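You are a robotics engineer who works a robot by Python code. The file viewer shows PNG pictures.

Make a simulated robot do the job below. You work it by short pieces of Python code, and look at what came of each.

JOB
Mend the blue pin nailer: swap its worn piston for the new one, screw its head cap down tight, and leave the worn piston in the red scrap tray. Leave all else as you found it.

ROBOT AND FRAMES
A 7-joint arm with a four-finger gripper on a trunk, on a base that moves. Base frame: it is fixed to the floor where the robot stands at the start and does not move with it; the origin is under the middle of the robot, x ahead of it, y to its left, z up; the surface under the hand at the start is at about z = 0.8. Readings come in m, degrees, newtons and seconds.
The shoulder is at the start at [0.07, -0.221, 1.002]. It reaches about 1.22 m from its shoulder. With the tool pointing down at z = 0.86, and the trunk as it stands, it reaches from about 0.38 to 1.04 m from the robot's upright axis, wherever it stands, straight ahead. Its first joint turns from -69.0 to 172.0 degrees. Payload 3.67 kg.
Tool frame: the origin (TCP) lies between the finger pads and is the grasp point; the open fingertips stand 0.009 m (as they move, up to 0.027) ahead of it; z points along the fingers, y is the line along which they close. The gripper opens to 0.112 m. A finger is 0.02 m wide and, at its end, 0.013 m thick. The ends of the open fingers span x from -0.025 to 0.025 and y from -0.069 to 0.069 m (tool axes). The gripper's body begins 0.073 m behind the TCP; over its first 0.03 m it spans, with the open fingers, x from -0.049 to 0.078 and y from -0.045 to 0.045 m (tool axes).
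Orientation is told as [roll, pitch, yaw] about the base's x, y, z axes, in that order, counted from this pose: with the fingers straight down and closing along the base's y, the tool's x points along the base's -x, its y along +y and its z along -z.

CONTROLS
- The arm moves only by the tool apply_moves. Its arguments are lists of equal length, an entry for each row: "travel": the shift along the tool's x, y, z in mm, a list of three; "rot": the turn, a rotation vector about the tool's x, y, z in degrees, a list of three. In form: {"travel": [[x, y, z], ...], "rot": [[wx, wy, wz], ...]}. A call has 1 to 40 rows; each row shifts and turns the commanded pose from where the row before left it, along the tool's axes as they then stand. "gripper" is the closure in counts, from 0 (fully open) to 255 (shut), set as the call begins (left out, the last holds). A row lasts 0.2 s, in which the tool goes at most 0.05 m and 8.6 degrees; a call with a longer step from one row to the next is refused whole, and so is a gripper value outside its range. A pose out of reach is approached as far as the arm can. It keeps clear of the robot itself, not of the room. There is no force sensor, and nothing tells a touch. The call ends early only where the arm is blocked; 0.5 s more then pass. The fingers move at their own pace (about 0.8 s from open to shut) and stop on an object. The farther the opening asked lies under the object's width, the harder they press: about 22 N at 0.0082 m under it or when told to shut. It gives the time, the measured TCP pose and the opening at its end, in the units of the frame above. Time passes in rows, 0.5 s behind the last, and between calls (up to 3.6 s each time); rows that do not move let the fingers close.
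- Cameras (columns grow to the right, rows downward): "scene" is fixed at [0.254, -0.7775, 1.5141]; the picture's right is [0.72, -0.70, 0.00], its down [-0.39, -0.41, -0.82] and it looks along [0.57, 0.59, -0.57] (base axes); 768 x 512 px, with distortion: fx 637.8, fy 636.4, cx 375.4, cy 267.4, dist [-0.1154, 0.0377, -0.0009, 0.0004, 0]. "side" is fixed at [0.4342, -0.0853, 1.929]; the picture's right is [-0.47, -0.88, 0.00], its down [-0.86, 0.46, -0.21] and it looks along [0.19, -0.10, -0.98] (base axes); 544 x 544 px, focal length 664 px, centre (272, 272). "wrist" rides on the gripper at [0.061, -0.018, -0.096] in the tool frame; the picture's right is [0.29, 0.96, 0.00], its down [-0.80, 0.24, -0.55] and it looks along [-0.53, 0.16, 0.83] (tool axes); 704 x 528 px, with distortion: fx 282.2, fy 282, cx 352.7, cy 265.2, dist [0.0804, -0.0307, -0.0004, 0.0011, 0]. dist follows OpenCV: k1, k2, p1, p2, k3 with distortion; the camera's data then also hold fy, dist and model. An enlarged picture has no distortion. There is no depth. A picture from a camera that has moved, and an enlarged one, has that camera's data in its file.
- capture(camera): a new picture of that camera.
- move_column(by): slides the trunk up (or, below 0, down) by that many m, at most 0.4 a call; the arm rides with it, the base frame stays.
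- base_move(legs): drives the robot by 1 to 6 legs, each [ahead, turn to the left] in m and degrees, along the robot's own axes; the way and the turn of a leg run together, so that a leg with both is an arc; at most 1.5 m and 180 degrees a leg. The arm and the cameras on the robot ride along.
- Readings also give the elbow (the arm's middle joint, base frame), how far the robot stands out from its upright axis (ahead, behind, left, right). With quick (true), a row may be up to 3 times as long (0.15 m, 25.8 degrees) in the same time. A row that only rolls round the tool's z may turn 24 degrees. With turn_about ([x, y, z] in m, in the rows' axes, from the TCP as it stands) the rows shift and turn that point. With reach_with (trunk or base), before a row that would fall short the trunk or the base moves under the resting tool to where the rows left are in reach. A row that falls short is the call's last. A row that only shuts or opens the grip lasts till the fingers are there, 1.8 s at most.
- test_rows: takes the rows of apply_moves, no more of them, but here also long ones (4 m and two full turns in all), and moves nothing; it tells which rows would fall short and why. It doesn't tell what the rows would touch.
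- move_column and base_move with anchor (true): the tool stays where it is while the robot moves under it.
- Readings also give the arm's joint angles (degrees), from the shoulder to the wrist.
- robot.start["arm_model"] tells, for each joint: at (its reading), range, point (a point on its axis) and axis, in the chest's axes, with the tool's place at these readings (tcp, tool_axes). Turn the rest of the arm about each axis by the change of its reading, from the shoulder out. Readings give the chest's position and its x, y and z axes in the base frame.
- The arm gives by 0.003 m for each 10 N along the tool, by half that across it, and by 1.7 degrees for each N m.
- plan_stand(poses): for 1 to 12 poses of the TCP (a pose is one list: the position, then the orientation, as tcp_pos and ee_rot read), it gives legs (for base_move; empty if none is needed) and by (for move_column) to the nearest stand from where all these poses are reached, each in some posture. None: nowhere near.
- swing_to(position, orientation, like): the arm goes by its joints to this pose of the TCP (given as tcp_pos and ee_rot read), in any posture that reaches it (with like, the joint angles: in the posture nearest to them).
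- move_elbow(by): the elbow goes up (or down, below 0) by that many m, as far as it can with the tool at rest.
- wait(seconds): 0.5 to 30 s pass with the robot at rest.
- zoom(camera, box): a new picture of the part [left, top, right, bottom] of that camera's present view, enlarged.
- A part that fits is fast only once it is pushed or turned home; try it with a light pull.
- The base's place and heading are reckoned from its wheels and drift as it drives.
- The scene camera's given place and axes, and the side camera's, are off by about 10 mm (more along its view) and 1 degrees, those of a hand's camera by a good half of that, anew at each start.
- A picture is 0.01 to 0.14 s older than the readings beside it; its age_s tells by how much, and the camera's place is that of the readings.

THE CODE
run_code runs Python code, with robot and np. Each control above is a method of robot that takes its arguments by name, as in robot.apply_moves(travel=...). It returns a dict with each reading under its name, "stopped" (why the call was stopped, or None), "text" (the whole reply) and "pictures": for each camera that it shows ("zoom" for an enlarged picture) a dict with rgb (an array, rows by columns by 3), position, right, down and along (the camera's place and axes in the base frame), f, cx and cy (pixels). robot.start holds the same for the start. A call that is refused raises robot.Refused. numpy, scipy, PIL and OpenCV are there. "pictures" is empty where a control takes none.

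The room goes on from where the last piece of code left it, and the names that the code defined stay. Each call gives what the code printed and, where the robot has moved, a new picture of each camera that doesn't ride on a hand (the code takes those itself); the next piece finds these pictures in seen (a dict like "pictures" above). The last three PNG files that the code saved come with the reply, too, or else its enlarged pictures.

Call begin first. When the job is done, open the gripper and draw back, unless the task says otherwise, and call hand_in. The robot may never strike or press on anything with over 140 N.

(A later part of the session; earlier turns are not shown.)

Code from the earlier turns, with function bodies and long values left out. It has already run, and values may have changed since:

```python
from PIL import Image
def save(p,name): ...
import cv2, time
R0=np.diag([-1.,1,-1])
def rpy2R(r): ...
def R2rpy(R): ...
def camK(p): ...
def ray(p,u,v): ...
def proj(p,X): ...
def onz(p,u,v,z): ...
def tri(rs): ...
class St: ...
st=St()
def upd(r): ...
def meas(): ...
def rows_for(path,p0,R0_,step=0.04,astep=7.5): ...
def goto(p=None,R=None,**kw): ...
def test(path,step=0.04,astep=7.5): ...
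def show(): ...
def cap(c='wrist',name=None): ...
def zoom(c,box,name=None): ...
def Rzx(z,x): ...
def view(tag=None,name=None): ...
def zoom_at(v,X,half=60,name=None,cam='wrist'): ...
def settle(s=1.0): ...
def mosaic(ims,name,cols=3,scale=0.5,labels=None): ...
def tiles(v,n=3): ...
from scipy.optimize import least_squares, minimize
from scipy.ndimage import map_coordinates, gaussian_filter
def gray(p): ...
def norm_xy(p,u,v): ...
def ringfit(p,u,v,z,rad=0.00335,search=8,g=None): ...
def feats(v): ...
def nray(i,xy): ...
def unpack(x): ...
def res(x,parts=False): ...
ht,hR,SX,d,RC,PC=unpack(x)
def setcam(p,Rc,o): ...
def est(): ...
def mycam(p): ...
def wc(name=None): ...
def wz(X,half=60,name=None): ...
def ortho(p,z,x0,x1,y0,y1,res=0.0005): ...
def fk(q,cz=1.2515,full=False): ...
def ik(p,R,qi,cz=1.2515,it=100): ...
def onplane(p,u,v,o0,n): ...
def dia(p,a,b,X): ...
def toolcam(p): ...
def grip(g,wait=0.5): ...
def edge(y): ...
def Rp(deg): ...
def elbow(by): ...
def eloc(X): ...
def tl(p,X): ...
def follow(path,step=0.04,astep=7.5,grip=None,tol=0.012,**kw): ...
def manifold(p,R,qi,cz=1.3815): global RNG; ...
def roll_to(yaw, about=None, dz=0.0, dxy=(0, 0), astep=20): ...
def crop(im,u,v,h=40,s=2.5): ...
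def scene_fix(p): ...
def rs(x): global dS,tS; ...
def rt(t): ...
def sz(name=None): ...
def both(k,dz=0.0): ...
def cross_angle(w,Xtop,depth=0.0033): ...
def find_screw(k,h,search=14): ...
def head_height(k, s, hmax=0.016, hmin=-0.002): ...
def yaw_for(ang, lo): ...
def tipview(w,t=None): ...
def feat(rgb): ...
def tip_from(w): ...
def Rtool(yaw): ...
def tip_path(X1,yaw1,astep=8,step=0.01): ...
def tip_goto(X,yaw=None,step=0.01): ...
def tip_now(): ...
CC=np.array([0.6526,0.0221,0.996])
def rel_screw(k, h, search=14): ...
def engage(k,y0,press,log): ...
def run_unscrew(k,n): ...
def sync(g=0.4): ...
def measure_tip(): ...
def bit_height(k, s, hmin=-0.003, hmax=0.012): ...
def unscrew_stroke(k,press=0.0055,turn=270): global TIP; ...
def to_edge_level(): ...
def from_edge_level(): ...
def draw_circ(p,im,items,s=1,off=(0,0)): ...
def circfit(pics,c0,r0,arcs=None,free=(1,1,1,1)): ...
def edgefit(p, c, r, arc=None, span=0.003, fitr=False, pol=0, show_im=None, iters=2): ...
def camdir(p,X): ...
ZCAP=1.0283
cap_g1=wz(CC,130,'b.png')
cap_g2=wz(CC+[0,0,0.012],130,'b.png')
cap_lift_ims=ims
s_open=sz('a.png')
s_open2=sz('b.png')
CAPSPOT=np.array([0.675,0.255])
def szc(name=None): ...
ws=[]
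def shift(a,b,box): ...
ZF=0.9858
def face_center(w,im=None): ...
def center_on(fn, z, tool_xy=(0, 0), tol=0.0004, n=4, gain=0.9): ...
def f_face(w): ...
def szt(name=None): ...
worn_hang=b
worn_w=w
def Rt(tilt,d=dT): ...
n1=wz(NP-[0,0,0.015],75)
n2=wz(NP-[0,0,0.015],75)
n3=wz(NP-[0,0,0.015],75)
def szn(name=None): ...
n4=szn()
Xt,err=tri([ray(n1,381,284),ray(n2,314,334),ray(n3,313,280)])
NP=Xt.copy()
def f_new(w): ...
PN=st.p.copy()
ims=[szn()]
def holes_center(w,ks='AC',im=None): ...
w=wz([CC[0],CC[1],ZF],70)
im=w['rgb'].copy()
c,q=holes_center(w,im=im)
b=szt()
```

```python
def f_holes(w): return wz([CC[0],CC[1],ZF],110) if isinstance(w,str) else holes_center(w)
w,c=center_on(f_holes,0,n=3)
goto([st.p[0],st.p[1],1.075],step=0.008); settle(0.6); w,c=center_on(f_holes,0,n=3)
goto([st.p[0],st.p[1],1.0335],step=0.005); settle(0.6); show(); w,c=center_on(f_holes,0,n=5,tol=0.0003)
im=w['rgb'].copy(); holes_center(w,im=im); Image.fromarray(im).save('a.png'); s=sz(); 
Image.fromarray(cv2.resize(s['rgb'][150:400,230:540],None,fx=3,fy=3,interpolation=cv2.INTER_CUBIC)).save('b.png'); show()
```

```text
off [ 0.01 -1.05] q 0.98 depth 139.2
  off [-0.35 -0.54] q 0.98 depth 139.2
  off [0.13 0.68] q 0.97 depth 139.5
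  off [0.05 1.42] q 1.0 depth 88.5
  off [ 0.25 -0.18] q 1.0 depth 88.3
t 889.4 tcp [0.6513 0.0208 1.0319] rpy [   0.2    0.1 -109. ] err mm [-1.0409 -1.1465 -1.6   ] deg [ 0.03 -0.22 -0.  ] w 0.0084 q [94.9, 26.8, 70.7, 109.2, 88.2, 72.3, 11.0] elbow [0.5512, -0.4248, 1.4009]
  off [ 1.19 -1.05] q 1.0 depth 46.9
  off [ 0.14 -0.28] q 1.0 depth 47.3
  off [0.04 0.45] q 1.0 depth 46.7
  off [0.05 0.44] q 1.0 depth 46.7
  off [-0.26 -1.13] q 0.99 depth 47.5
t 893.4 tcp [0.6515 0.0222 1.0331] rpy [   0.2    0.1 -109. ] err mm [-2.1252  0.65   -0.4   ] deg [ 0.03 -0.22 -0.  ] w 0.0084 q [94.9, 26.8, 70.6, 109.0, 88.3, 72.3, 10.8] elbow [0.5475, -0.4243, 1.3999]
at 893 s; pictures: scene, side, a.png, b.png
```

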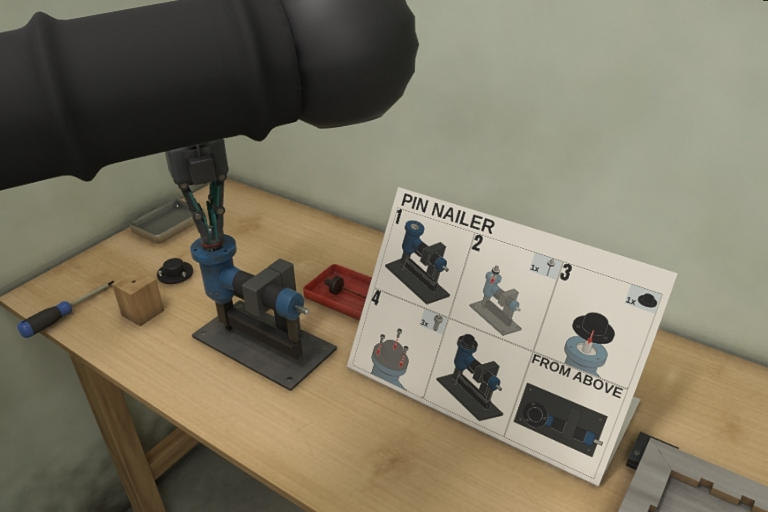

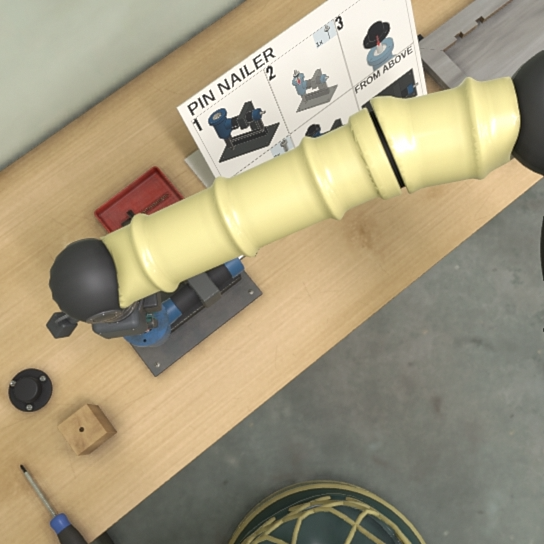

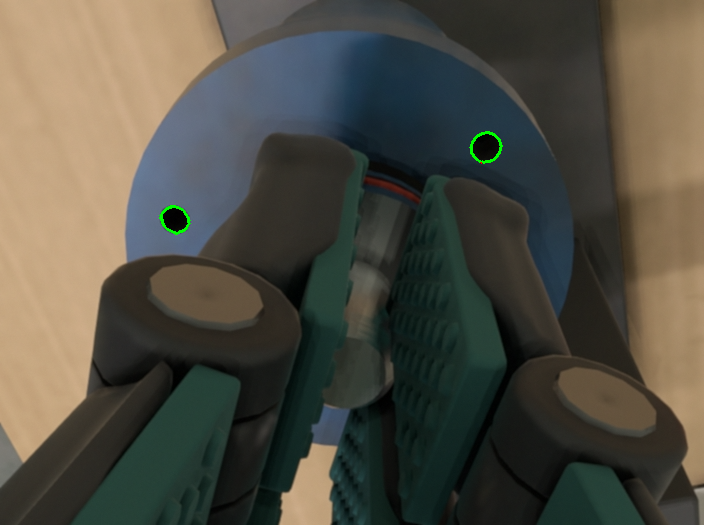

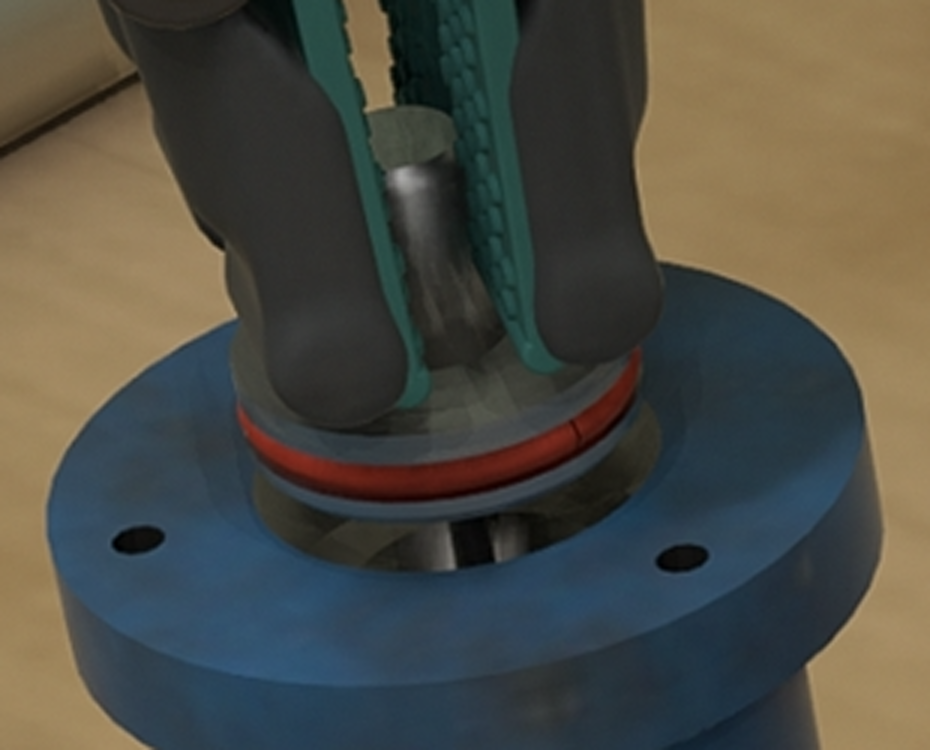

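```python
ims=[]
goto([st.p[0]-0.0002,st.p[1]-0.0006,1.0305],step=0.002); settle(0.6); w,c=center_on(f_holes,0,n=2,tol=0.0005,gain=0.6); ims.append(sz())
for z in [1.027,1.023]:
    goto([st.p[0],st.p[1],z],step=0.0012); settle(0.6); show(); w,c=center_on(f_holes,0,n=1); ims.append(sz())
mosaic([x['rgb'][170:400,230:540] for x in ims],'a.png',cols=3,scale=1.6)
```

```text
off [-0.7  -0.22] q 1.0 depth 44.3
  off [0.66 0.86] q 1.0 depth 42.1
t 897.4 tcp [0.6514 0.0213 1.0267] rpy [   0.2    0.1 -109. ] err mm [-1.6061  0.4833 -0.3   ] deg [ 0.03 -0.22 -0.  ] w 0.0084 q [94.6, 26.8, 70.3, 109.0, 87.8, 71.9, 10.9] elbow [0.5476, -0.4249, 1.3959]
  off [ 0.68 -0.17] q 0.95 depth 41.1
t 899.2 tcp [0.6517 0.0207 1.022 ] rpy [   0.2    0.1 -109. ] err mm [-1.3061 -0.1167 -1.    ] deg [ 0.03 -0.22 -0.  ] w 0.0084 q [94.3, 26.7, 70.1, 108.9, 87.5, 71.7, 10.9] elbow [0.5493, -0.4263, 1.3958]
  off [0.38 0.06] q 1.0 depth 36.7
at 899 s; pictures: scene, side, a.png
```

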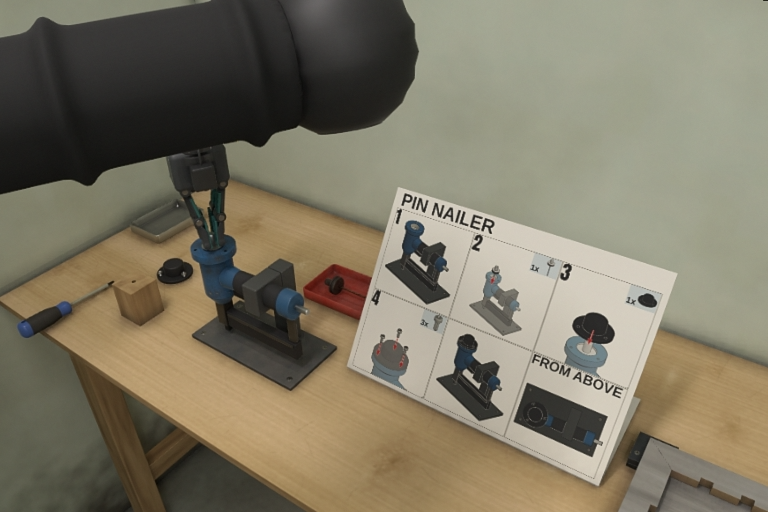

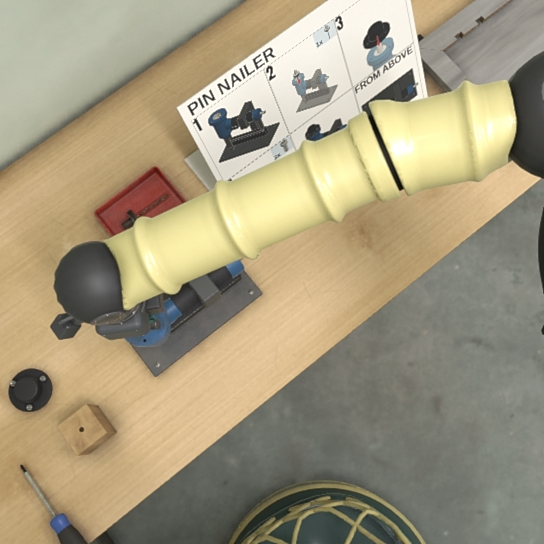

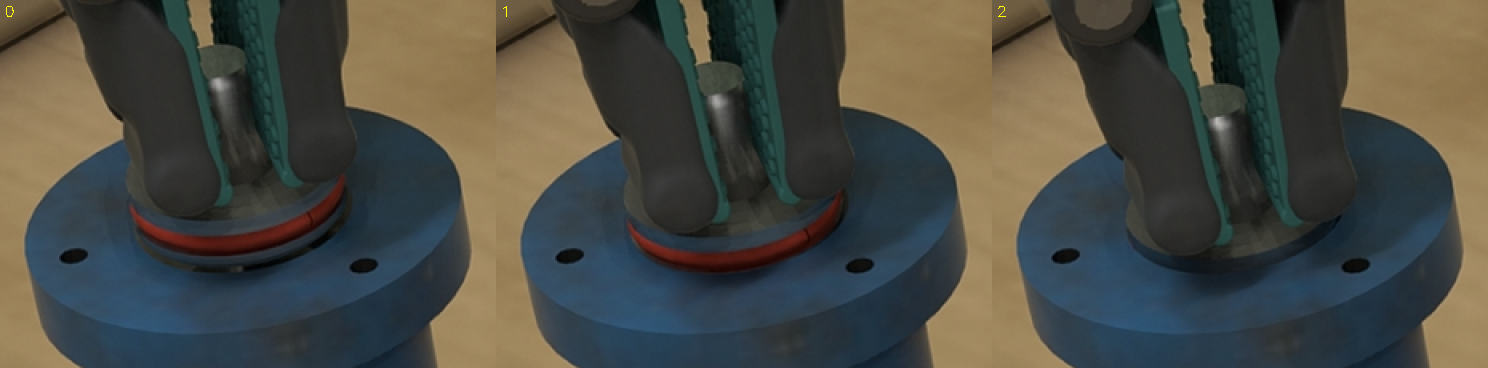

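```python
ims=[]
for z in [1.017,1.0145,1.012]:
    goto([st.p[0],st.p[1],z],step=0.0012); settle(0.6); show(); ims.append(sz())
goto([st.p[0],st.p[1],1.0155],step=0.002); print(grip(200,0.6)); grip(150)
goto(st.p+[0,0,0.06],step=0.01); settle(0.6); s_new=sz()
mosaic([x['rgb'][170:400,230:540] for x in ims],'a.png',cols=3,scale=1.6)
c=CC*[1,1,0]; its=[(c+[0,0,1.003],0.0053,(255,0,0))]
mosaic([draw_circ(x,cv2.resize(x['rgb'][220:390,290:480],None,fx=3.5,fy=3.5,interpolation=cv2.INTER_CUBIC),its,3.5,(290-0.36,220-0.36)) for x in (s_open2,s_new)],'b.png',cols=2,scale=1)
```

```text
t 901.2 tcp [0.6519 0.021  1.0163] rpy [   0.2    0.2 -109. ] err mm [-1.1061  0.1833 -0.7   ] deg [ 0.12 -0.25 -0.  ] w 0.0084 q [94.0, 26.6, 69.8, 108.7, 87.2, 71.3, 10.9] elbow [0.5478, -0.425, 1.3904]
t 902.4 tcp [0.652  0.0211 1.016 ] rpy [   0.2    0.1 -109. ] err mm [-1.0061  0.2833  1.5   ] deg [ 0.03 -0.22 -0.  ] w 0.0084 q [94.0, 26.6, 69.8, 108.6, 87.2, 71.3, 10.8] elbow [0.5478, -0.425, 1.3904]
t 903.8 tcp [0.652  0.0211 1.016 ] rpy [   0.2    0.1 -109. ] err mm [-1.0061  0.2833  4.    ] deg [ 0.03 -0.22 -0.  ] w 0.0084 q [94.0, 26.5, 69.7, 108.5, 87.3, 71.3, 10.8] elbow [0.5529, -0.4248, 1.3911]
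0.0236
at 909 s; pictures: scene, side, a.png, b.png
```

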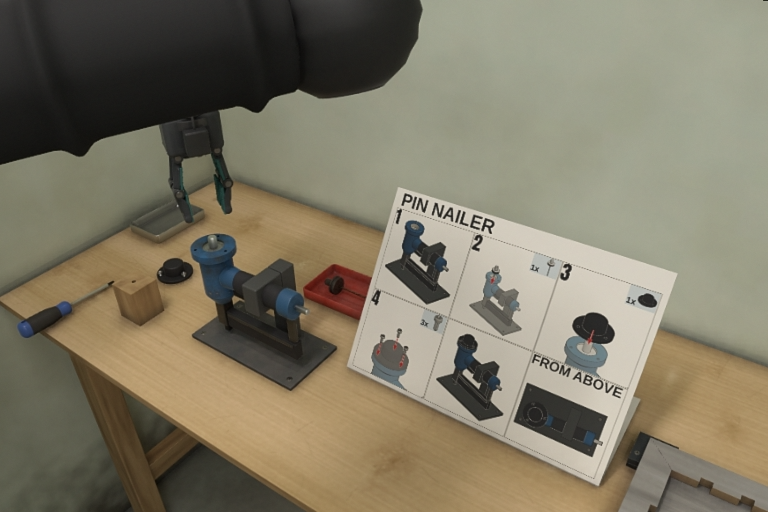

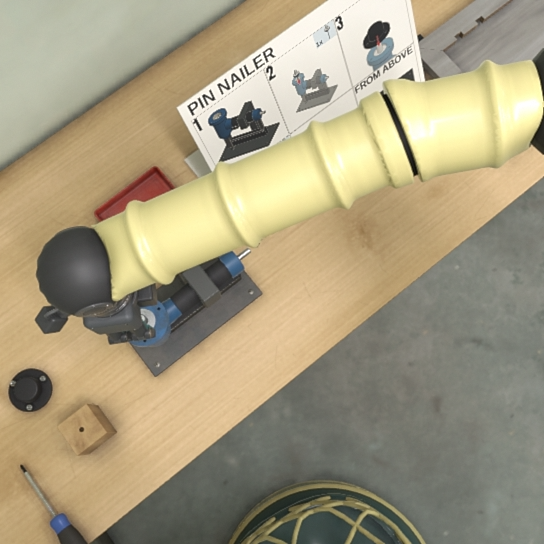

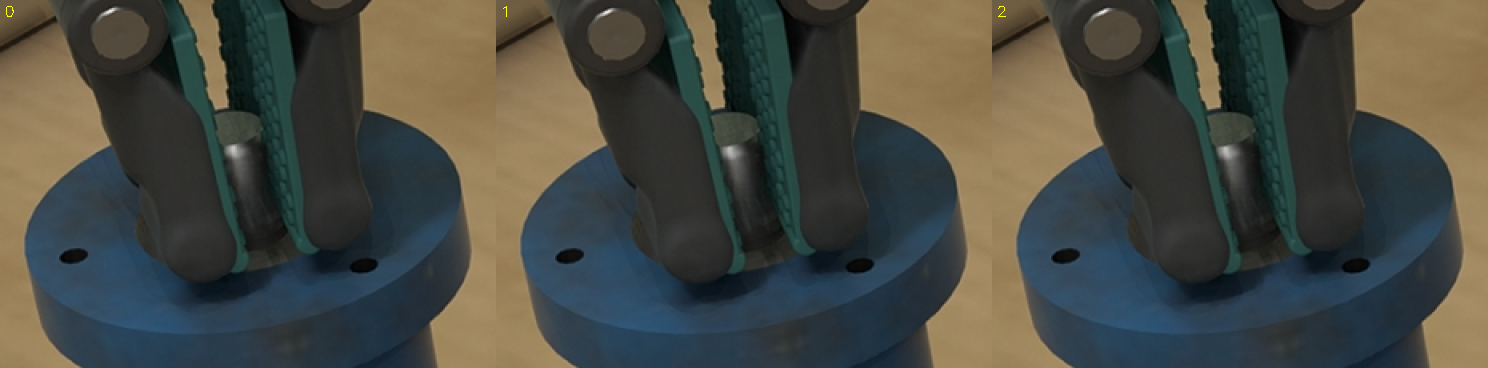

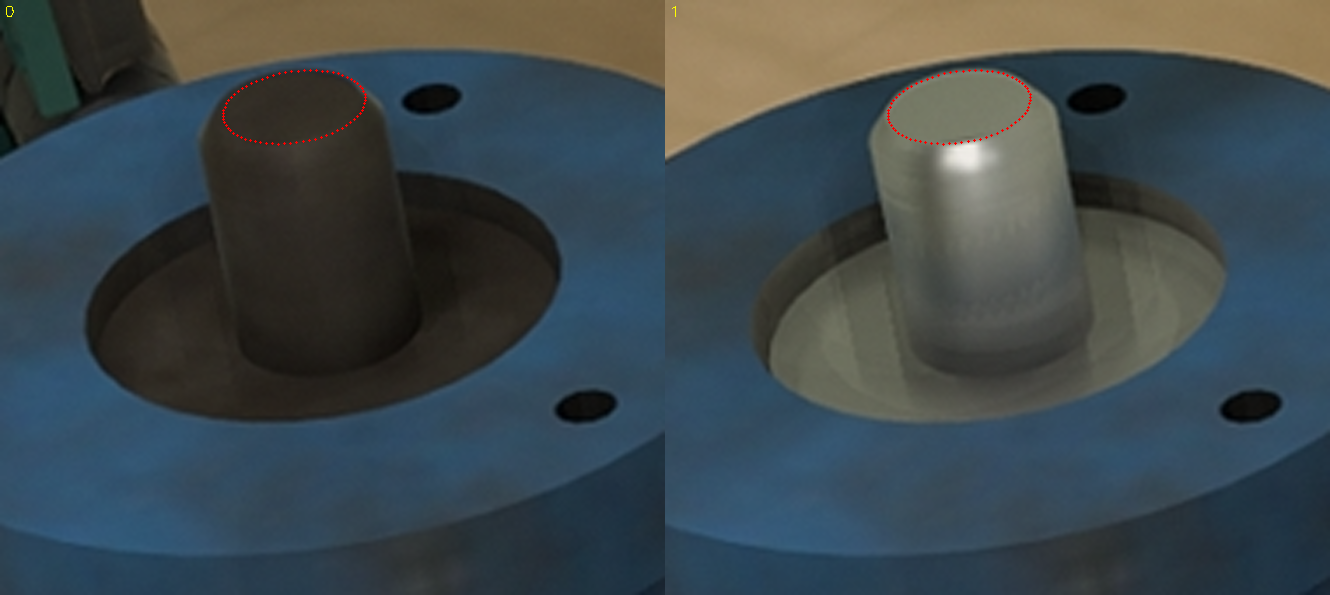

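```python
grip(120); goto([CAPSPOT[0],CAPSPOT[1],1.08],step=0.03); goto([CAPSPOT[0]+0.0005,CAPSPOT[1]+0.001,0.872],step=0.025); settle(); show()
CT=np.array([CAPSPOT[0]+0.001,CAPSPOT[1]+0.001,0.8075])
def f_cap(w):
    if isinstance(w,str): return wz(CT,125)
    c,r,q=edgefit(w,CT,0.0358,(camdir(w,CT)+180,85),span=0.003,pol=1); return c,q
w=f_cap('p'); im=w['rgb'].copy(); print(edgefit(w,CT,0.0358,(camdir(w,CT)+180,85),span=0.003,pol=1,fitr=True,show_im=im))
w,c=center_on(f_cap,0,n=3)
goto([st.p[0],st.p[1],0.8445],step=0.006); settle(); show()
w,c=center_on(f_cap,0,n=3,tol=0.0005); show(); im2=w['rgb'].copy(); edgefit(w,CT,0.0358,(camdir(w,CT)+180,85),span=0.003,pol=1,show_im=im2)
mosaic([im,im2],'a.png',cols=2,scale=1); szc('b.png')
```

```text
t 915.8 tcp [0.6757 0.2572 0.8736] rpy [   0.2    0.2 -109. ] err mm [0.2 1.2 1.6] deg [ 0.12 -0.25 -0.  ] w 0.0588 q [81.2, -1.4, 67.7, 78.4, 85.0, 66.6, 11.6] elbow [0.5785, -0.1732, 1.2871]
(array([0.6757, 0.2549, 0.8075]), np.float64(0.036103828036907315), np.float64(0.9529411764705882))
  off [-0.12 -2.14] q 0.91 depth 65.3
  off [0.14 0.13] q 0.95 depth 64.4
t 919.3 tcp [0.6749 0.253  0.8441] rpy [   0.2    0.1 -109. ] err mm [-0.4928 -1.0751 -0.4   ] deg [ 0.03 -0.22 -0.  ] w 0.0588 q [79.3, -1.9, 66.5, 76.5, 84.1, 65.1, 11.0] elbow [0.578, -0.1707, 1.2669]
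  off [ 0.32 -0.9 ] q 0.74 depth 36.8
  off [0.01 0.65] q 0.67 depth 36.7
  off [-0.07 -0.61] q 0.76 depth 37.1
t 921.5 tcp [0.6759 0.2539 0.8448] rpy [   0.2    0.1 -109. ] err mm [0.2036 0.0508 0.3   ] deg [ 0.03 -0.22 -0.  ] w 0.0588 q [79.4, -1.9, 66.5, 76.5, 84.1, 65.2, 11.0] elbow [0.5758, -0.1716, 1.2694]
at 922 s; pictures: scene, side, a.png, b.png
```

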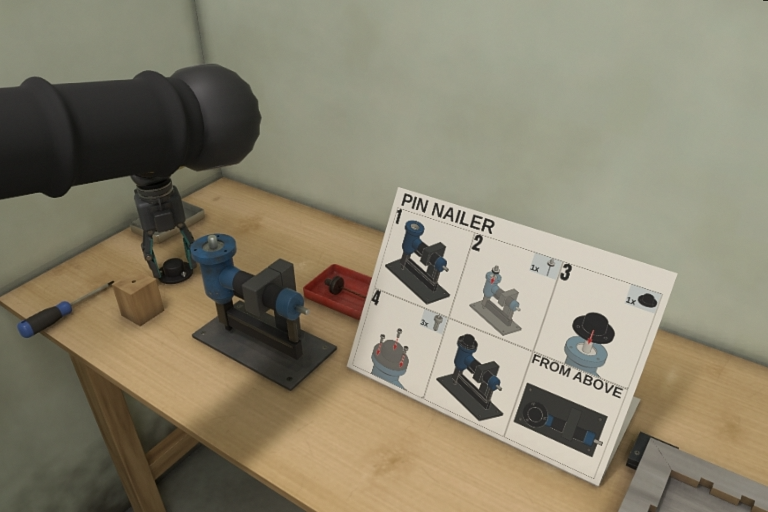

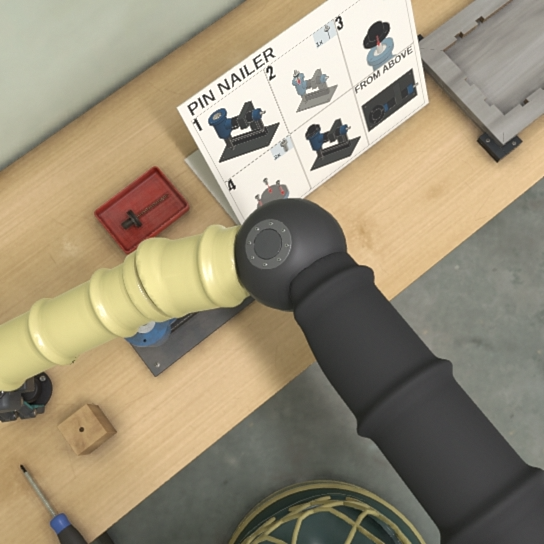

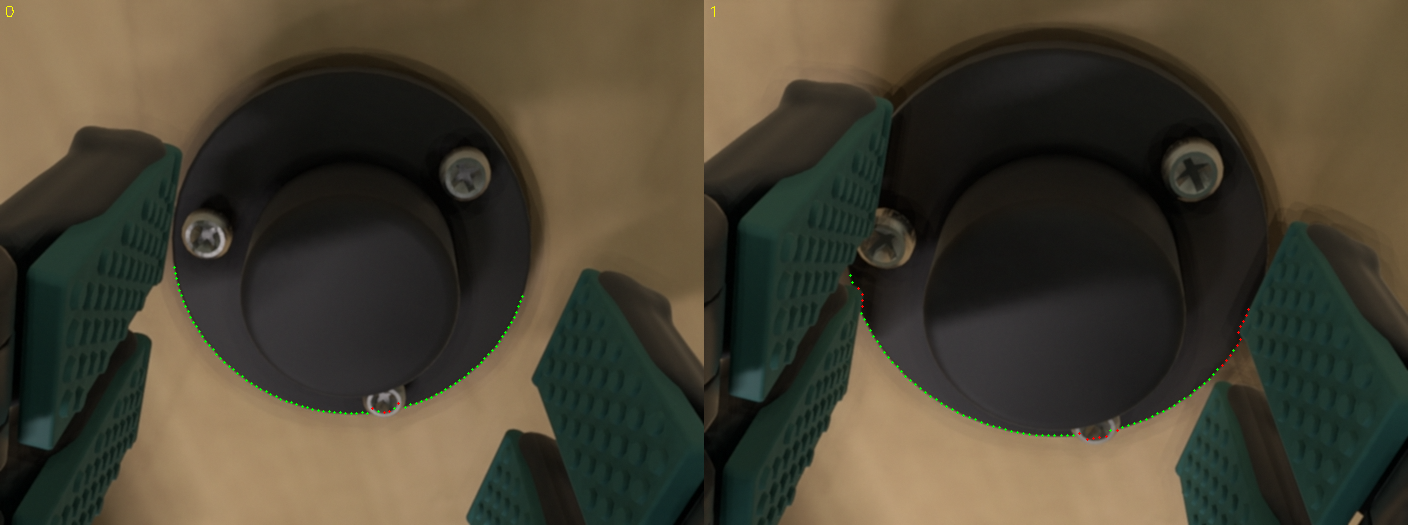

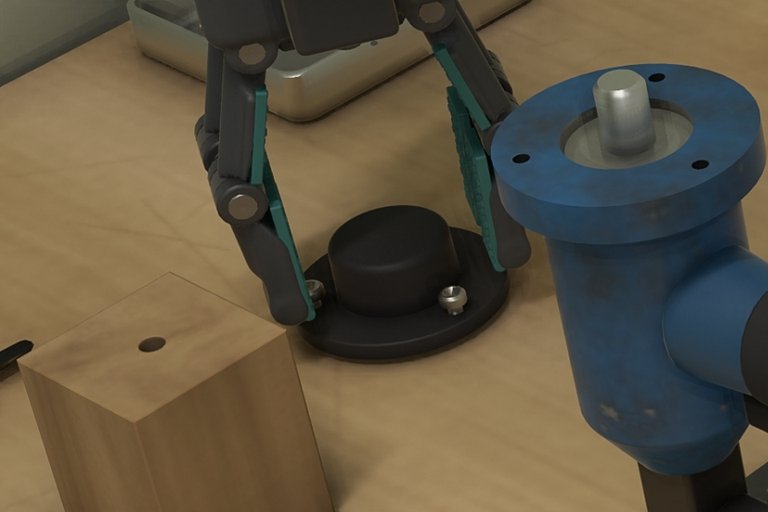

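```python
print(grip(152)); print(grip(255,0.8)); show()
goto(st.p+[0,0,0.012],step=0.002); settle(0.6); g3=wz(st.p-[0,0,0.0323],130)
def cap_in_hand(w):
    p=toolcam(w); p=setcam(p,R0@camK(p)[2],R0@camK(p)[3])   # tool frame turned so that z is up
    out={}
    im=w['rgb'].copy()
    c,r,q=edgefit(p,[0,0,-0.0372],0.0358,(camdir(p,np.zeros(3))+180+20,40),span=0.003,pol=1,show_im=im); out['far']=((c*1000).round(2),round(q,2))
    X=np.array([-0.0247,0.0143,-0.0325]); uv=proj(p,X)[0]; qq,s_,E=ringfit(p,*uv,X[2],rad=0.00323,search=16); Xs=onz(p,qq[0],qq[1],X[2]); out['screw']=((Xs*1000).round(2),round(s_,2),qq[2].round(3))
    for e_ in E[::3]: cv2.circle(im,tuple(np.round(qq[:2]+e_*qq[2]).astype(int).tolist()),1,(255,0,0),-1)
    return out,im
o2,i2=cap_in_hand(cap_g2); o3,i3=cap_in_hand(g3); print(o2); print(o3); print(cap_in_hand(ws[0])[0])
mosaic([i2,i3],'a.png',cols=2,scale=1); szc('b.png')
```

```text
0.0448
0.0394
t 924.4 tcp [0.6755 0.2537 0.8437] rpy [   0.     0.2 -109. ] err mm [-0.1964 -0.1492 -0.8   ] deg [ 0.19 -0.07  0.  ] w 0.0394 q [79.3, -1.8, 66.6, 76.5, 84.2, 65.1, 10.8] elbow [0.5787, -0.1739, 1.2693]
{'far': (array([  1.2 ,  -3.46, -37.2 ]), np.float64(0.38)), 'screw': (array([-24.73,  13.44, -32.5 ]), np.float64(0.73), np.float64(1.079))}
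{'far': (array([  0.33,   0.4 , -37.2 ]), np.float64(0.65)), 'screw': (array([-27.26,  15.46, -32.5 ]), np.float64(0.72), np.float64(1.134))}
{'far': (array([  1.59,  -0.32, -37.2 ]), np.float64(0.68)), 'screw': (array([-24.72,  13.38, -32.5 ]), np.float64(0.67), np.float64(1.095))}
at 927 s; pictures: scene, side, a.png, b.png
```

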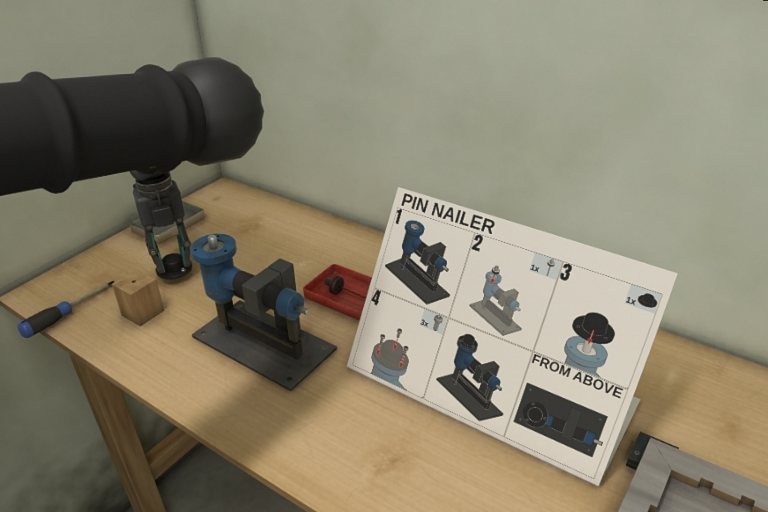

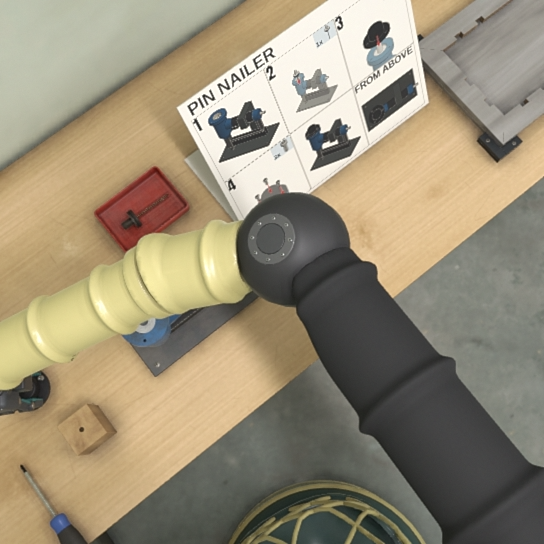

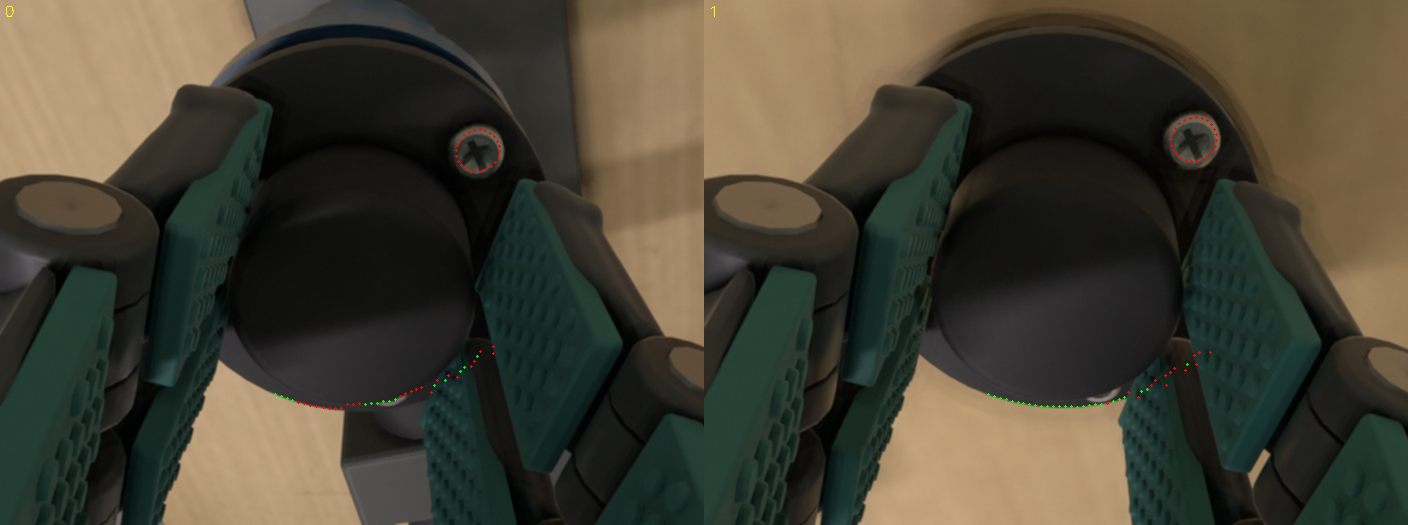

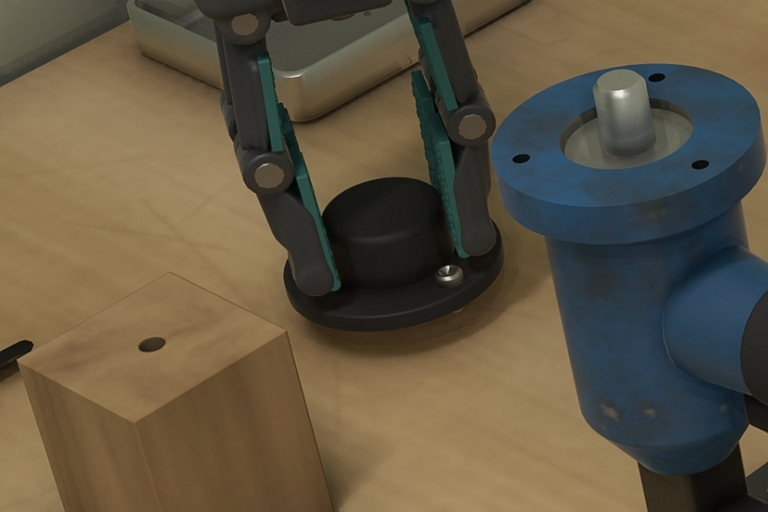

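```python
goto([st.p[0],st.p[1],1.10],step=0.025); goto([CC[0]+0.001,CC[1],1.10],step=0.02); goto([CC[0]+0.001,CC[1],ZCAP+0.04],step=0.01); settle(); show()
s=sz(); w=wz(st.p-[0,0,0.0323],130)
mosaic([cv2.resize(x['rgb'][20:420,190:560],None,fx=2,fy=2,interpolation=cv2.INTER_CUBIC) for x in (s_open,s)],'a.png',cols=2,scale=1)
save(w,'b.png'); hov_s,hov_w=s,w
```

```text
t 935.1 tcp [0.6515 0.0195 1.0705] rpy [   0.     0.2 -109. ] err mm [-2.1 -2.6  2.2] deg [ 0.19 -0.07  0.  ] w 0.0394 q [96.5, 27.7, 72.5, 109.9, 90.6, 74.4, 10.3] elbow [0.547, -0.431, 1.4185]
at 935 s; pictures: scene, side, a.png, b.png
```

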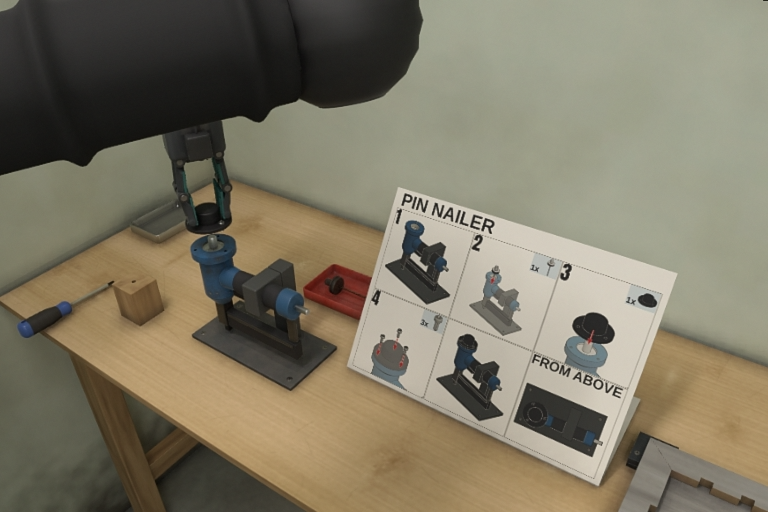

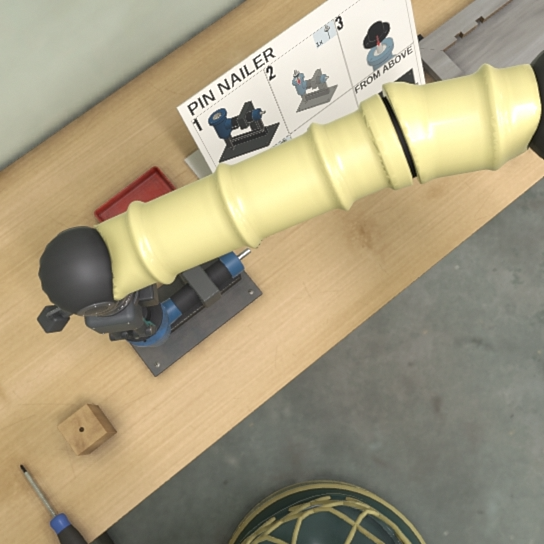

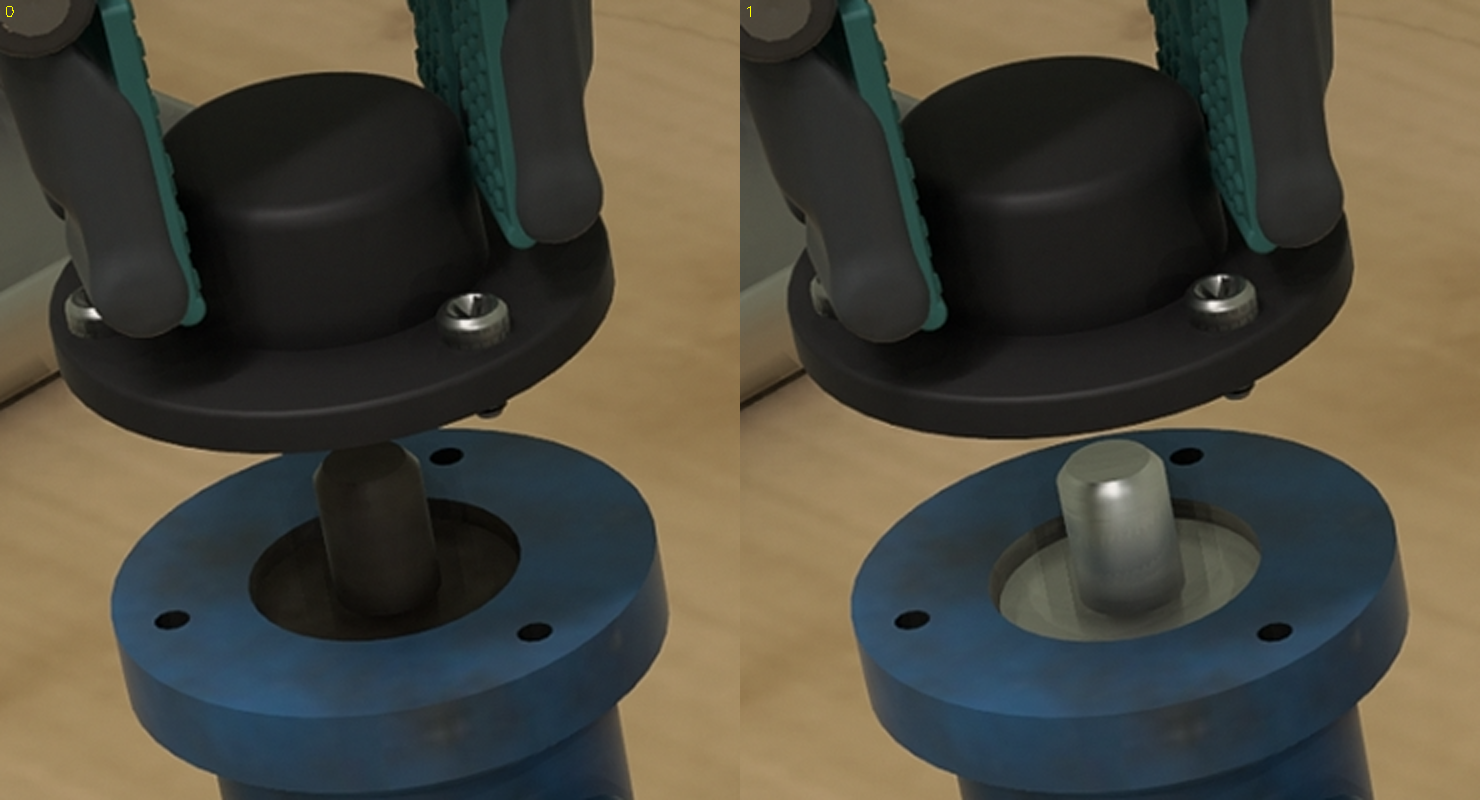

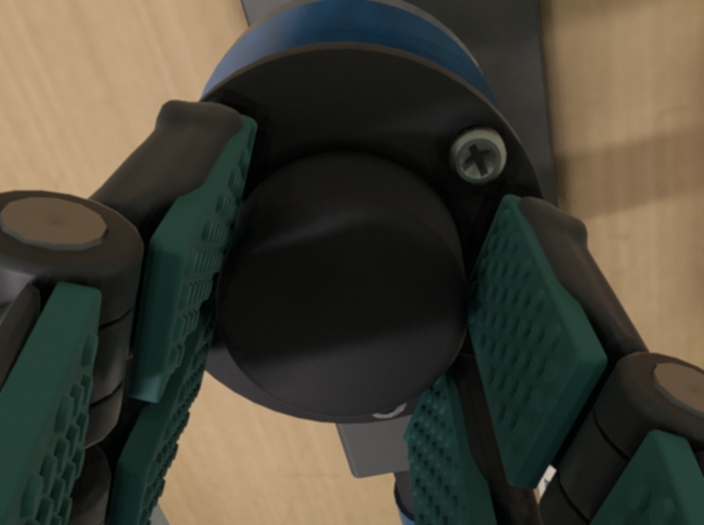

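```python
print({k:np.degrees(np.arctan2(*(SX[k]-CC)[1::-1])).round(2) for k in 'ABC'})
def upcam(w):
    p=toolcam(w); return setcam(p,R0@camK(p)[2],R0@camK(p)[3])
def edge_pts(p,c,r,arc,span=0.002,pol=1):
    img=gaussian_filter(np.log(p['rgb'].astype(float).mean(2)+10),0.8); a=np.radians(np.arange(arc[0],arc[1],1.5)); U=np.stack([np.cos(a),np.sin(a),0*a],1)
    ds=np.linspace(-span,span,81); uv=proj(p,(np.array(c)+U[:,None,:]*(r+ds)[None,:,None]).reshape(-1,3))
    pr=map_coordinates(img,[uv[:,1],uv[:,0]],order=1,mode='nearest').reshape(len(a),-1); j=(pol*np.gradient(pr,axis=1)).argmax(1)
    return uv.reshape(len(a),-1,2)[np.arange(len(a)),j]
def fit_sil(p,groups,x0,fixz=False):
    # groups: (pixels, radius, dz); x = centre of the flange's top
    rays=[[ray(p,*u) for u in px] for px,_,_ in groups]
    def fn(x):
        r=[]
        for rs,(px,rad,dz) in zip(rays,groups):
            z=(x0[2] if fixz else x[2]*1e-3)+dz
            for o,w in rs: X=o+w*(z-o[2])/w[2]; r.append((np.linalg.norm(X[:2]-x[:2]*1e-3)-rad)*1000)
        return np.array(r)
    so=least_squares(fn,np.array(x0)*1000,loss='cauchy',f_scale=0.1); return so.x*1e-3,np.median(abs(so.fun))
def cap_hand(w,z0):
    p=upcam(w); c=np.array([0.0007,0,z0]); im=w['rgb'].copy()
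    far=edge_pts(p,c-[0,0,0.0006],0.0358,(-52,12)); near=edge_pts(p,c,0.0352,(148,205),span=0.0025)
    x,e_=fit_sil(p,[(far,0.0358,-0.0006),(near,0.0350,0)],c)
    X=x+[-0.0247,0.0143,0.0042]; uv=proj(p,X)[0]; qq,s_,E=ringfit(p,*uv,X[2],rad=0.00323,search=16)
    for u in np.vstack([far,near]): cv2.circle(im,tuple(u.round().astype(int).tolist()),1,(0,255,0),-1)
    for e2 in E[::3]: cv2.circle(im,tuple(np.round(qq[:2]+e2*qq[2]).astype(int).tolist()),1,(255,0,0),-1)
    Xs=onz(p,qq[0],qq[1],X[2]); d=Xs-x
    print('centre',(x*1000).round(2),round(e_,2),'C at',np.degrees(np.arctan2(d[1],d[0])).round(2),'r',(np.linalg.norm(d[:2])*1000).round(2),qq[2].round(3))
    return x,im
x1,i1=cap_hand(ws[0],-0.0372); x2,i2=cap_hand(g3,-0.034); x3,i3=cap_hand(hov_w,-0.034)
mosaic([i1,i2],'a.png',cols=2,scale=1)
for s_,zz in [(s_open,0.9918+0.040),(hov_s,0.9918+0.0425)]:
    print(head_height('B',s_,0.05,0.03))
print(shift(s_open,hov_s,(412,165,445,195)),shift(s_open,hov_s,(250,205,400,255)),shift(s_open,hov_s,(310,50,400,80)),shift(s_open,hov_s,(478,130,505,200)),shift(s_open,hov_s,(208,170,222,215)))
```

```text
{'A': np.float64(161.0), 'B': np.float64(-79.1), 'C': np.float64(41.0)}
centre [ -0.6   -0.5  -33.87] 0.06 C at 152.03 r 28.27 1.072
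centre [  0.31   0.51 -36.09] 1.01 C at 151.89 r 31.43 1.129
centre [ -0.15   0.42 -35.5 ] 0.56 C at 151.58 r 31.15 1.116
(np.float32(0.71085316), np.float64(0.040399999999999936), -2)
(np.float32(0.85650975), np.float64(0.04299999999999992), 1)
(3.89, -9.24, 0.98) (-0.29, -6.98, 0.81) (-0.83, -8.02, 0.99) (-0.25, -7.83, 0.99) (0.31, -0.29, 0.93)
at 935 s; pictures: a.png
```

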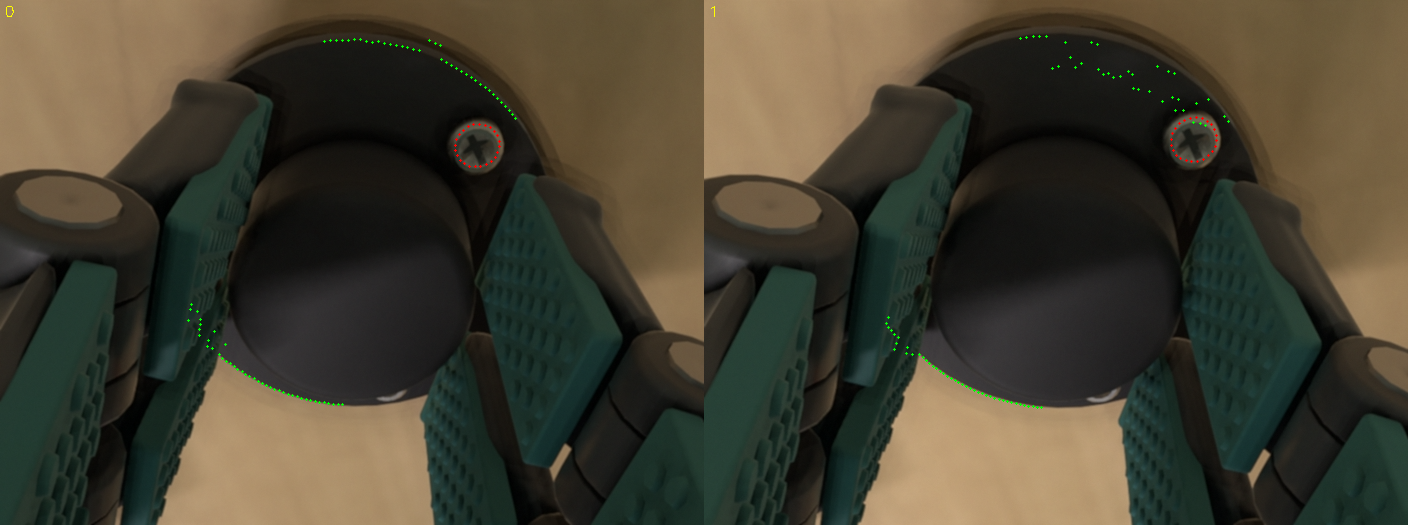

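```python
x0_,i0=cap_hand(cap_g2,-0.0339); x2,i2=cap_hand(g3,-0.0308); x3,i3=cap_hand(hov_w,-0.0308)
mosaic([i0,i3],'a.png',cols=2,scale=1)
os_=[]
for w_,x_ in [(cap_g2,x1),(ws[0],x1),(g3,x2),(hov_w,x2)]:
    p=upcam(w_); X=x_+0.0285*np.array([np.cos(np.radians(150)),np.sin(np.radians(150)),0])+[0,0,0.0042]
    o=ortho(p,X[2],X[0]-0.006,X[0]+0.006,X[1]-0.006,X[1]+0.006,0.00004); o=np.clip(o.astype(float)*2,0,255).astype(np.uint8)
    for r_ in (0.00287,0.0036,0.0046): cv2.circle(o,(150,150),int(r_/0.00004),(255,0,0),1)
    os_.append(o)
mosaic(os_,'b.png',cols=4,scale=1)
```

```text
centre [ -0.61  -0.46 -33.97] 0.06 C at 151.8 r 28.27 1.066
centre [  1.92   0.75 -32.41] 0.72 C at 145.35 r 29.77 1.033
centre [  1.18  -0.11 -31.34] 1.17 C at 150.17 r 26.74 1.151
at 935 s; pictures: a.png, b.png
```

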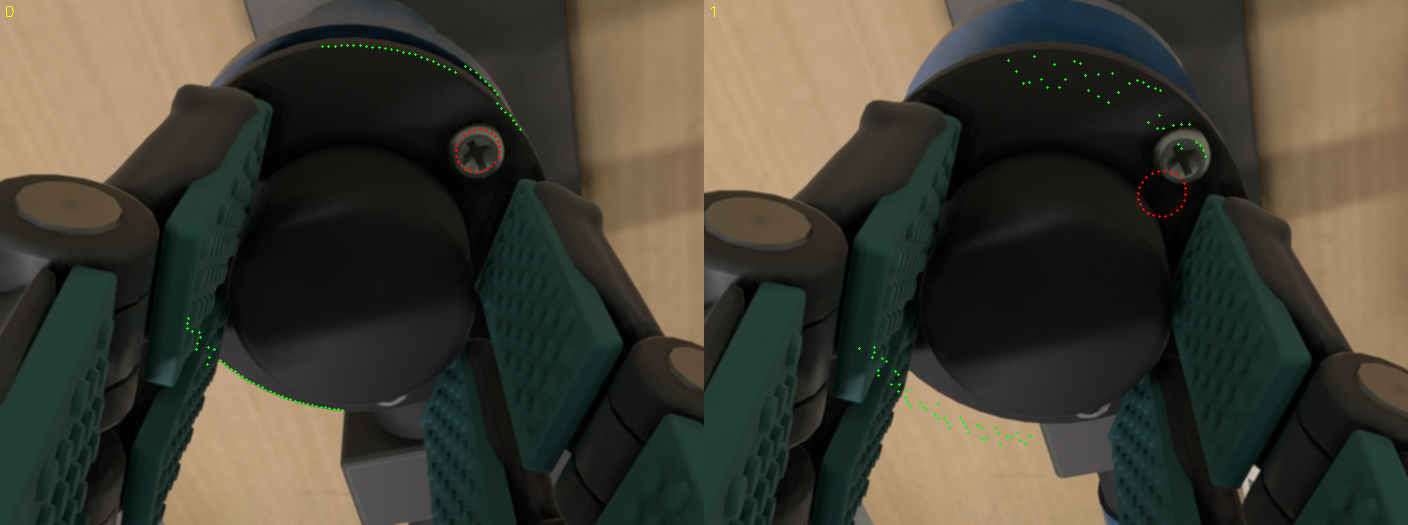

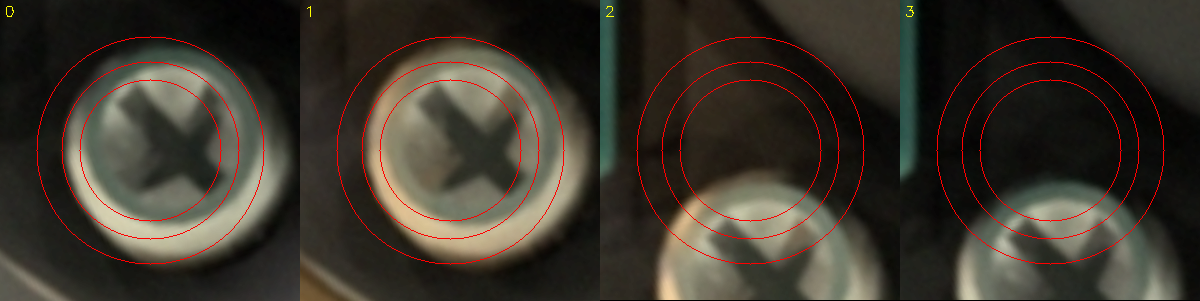

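```python
def cap_hand(w,c,it=2):
    p=upcam(w); x=np.array(c,float); im=w['rgb'].copy()
    for i in range(it):
        sp=0.002 if i==0 else 0.0007
        far=edge_pts(p,x-[0,0,0.0006],0.0358,(-45,-2),span=sp); near=edge_pts(p,x,0.0350,(158,205),span=sp*0.6)
        x,e_=fit_sil(p,[(far,0.0358,-0.0006),(near,0.0350,0)],x)
    X=x+[-0.0247,0.0143,0.0042]; uv=proj(p,X)[0]; qq,s_,E=ringfit(p,*uv,X[2],rad=0.00323,search=12)
    for u in np.vstack([far,near]): cv2.circle(im,tuple(u.round().astype(int).tolist()),1,(0,255,0),-1)
    for e2 in E[::3]: cv2.circle(im,tuple(np.round(qq[:2]+e2*qq[2]).astype(int).tolist()),1,(255,0,0),-1)
    Xs=onz(p,qq[0],qq[1],X[2]); d=Xs-x
    print('centre',(x*1000).round(2),round(e_,2),'C at',np.degrees(np.arctan2(d[1],d[0])).round(2),'r',(np.linalg.norm(d[:2])*1000).round(2),qq[2].round(3))
    return x,im
cap_hand(cap_g1,x1); cap_hand(cap_g2,x1); cap_hand(ws[0],x1)
x2,i2=cap_hand(g3,[-0.0033,0,-0.031],3); x3,i3=cap_hand(hov_w,x2,3)
mosaic([i2,i3],'a.png',cols=2,scale=1)
```

```text
centre [ -0.61  -0.46 -34.26] 0.04 C at 147.44 r 28.39 1.013
centre [ -0.6   -0.44 -33.99] 0.04 C at 151.93 r 28.26 1.057
centre [ -0.63  -0.43 -33.81] 0.04 C at 152.17 r 28.22 1.071
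centre [ -2.83  -0.02 -32.57] 0.03 C at 150.47 r 29.41 1.086
centre [ -2.82   0.03 -32.65] 0.04 C at 150.34 r 29.4 1.078
at 935 s; pictures: a.png
```

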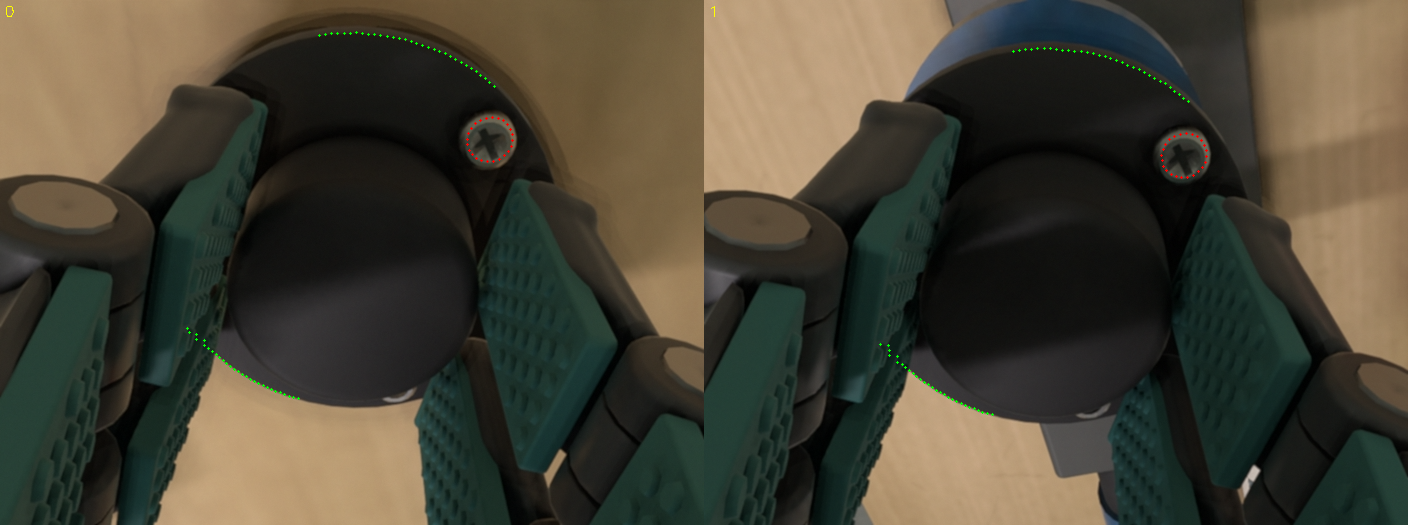

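```python
CAPH=np.array([0.0028,0.0,0.0326])   # centre of the flange's top in the tool's axes
def cap_scene(s,c0,im=None):
    # centre of the cap's flange from its outline in the scene zoom: near lower edge plus both side edges
    a0=camdir(s,c0); x=np.array(c0,float)
    return x
pm,Rm=meas(); sync(0.6)
tgt=CC-(st.R@CAPH)*[1,1,0]; print(tgt)
goto([tgt[0],tgt[1],1.05],step=0.005); settle(0.6); show()
goto([tgt[0],tgt[1],ZCAP+0.007],step=0.003); settle(0.8); show()
s=sz(); w=wz(CC+[0,0,0.005],130,'b.png')
mosaic([cv2.resize(x['rgb'][130:420,220:550],None,fx=2.2,fy=2.2,interpolation=cv2.INTER_CUBIC) for x in (cap_lift_ims[1],s)],'a.png',cols=2,scale=1)
print(shift(cap_lift_ims[1],s,(330,158,420,190)),shift(cap_lift_ims[1],s,(280,315,420,350)),shift(cap_lift_ims[1],s,(432,268,468,302)))
```

```text
[0.6517 0.0194 0.996 ]
t 936.9 tcp [0.6515 0.0204 1.0486] rpy [   0.     0.2 -109. ] err mm [-0.1751  0.9862 -1.4   ] deg [ 0.12 -0.04  0.  ] w 0.0394 q [95.4, 27.2, 71.5, 109.5, 89.2, 73.2, 10.5] elbow [0.5448, -0.4295, 1.4083]
t 939.0 tcp [0.6511 0.0193 1.0326] rpy [   0.     0.2 -109. ] err mm [-0.5751 -0.1138 -2.7   ] deg [ 0.12 -0.04  0.  ] w 0.0394 q [94.6, 27.1, 70.7, 109.1, 88.2, 72.3, 10.6] elbow [0.5494, -0.4295, 1.4024]
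(-1.09, -0.05, 1.0) (-0.37, 0.96, 0.9) (3.53, -1.3, 0.97)
at 939 s; pictures: scene, side, b.png, a.png
```

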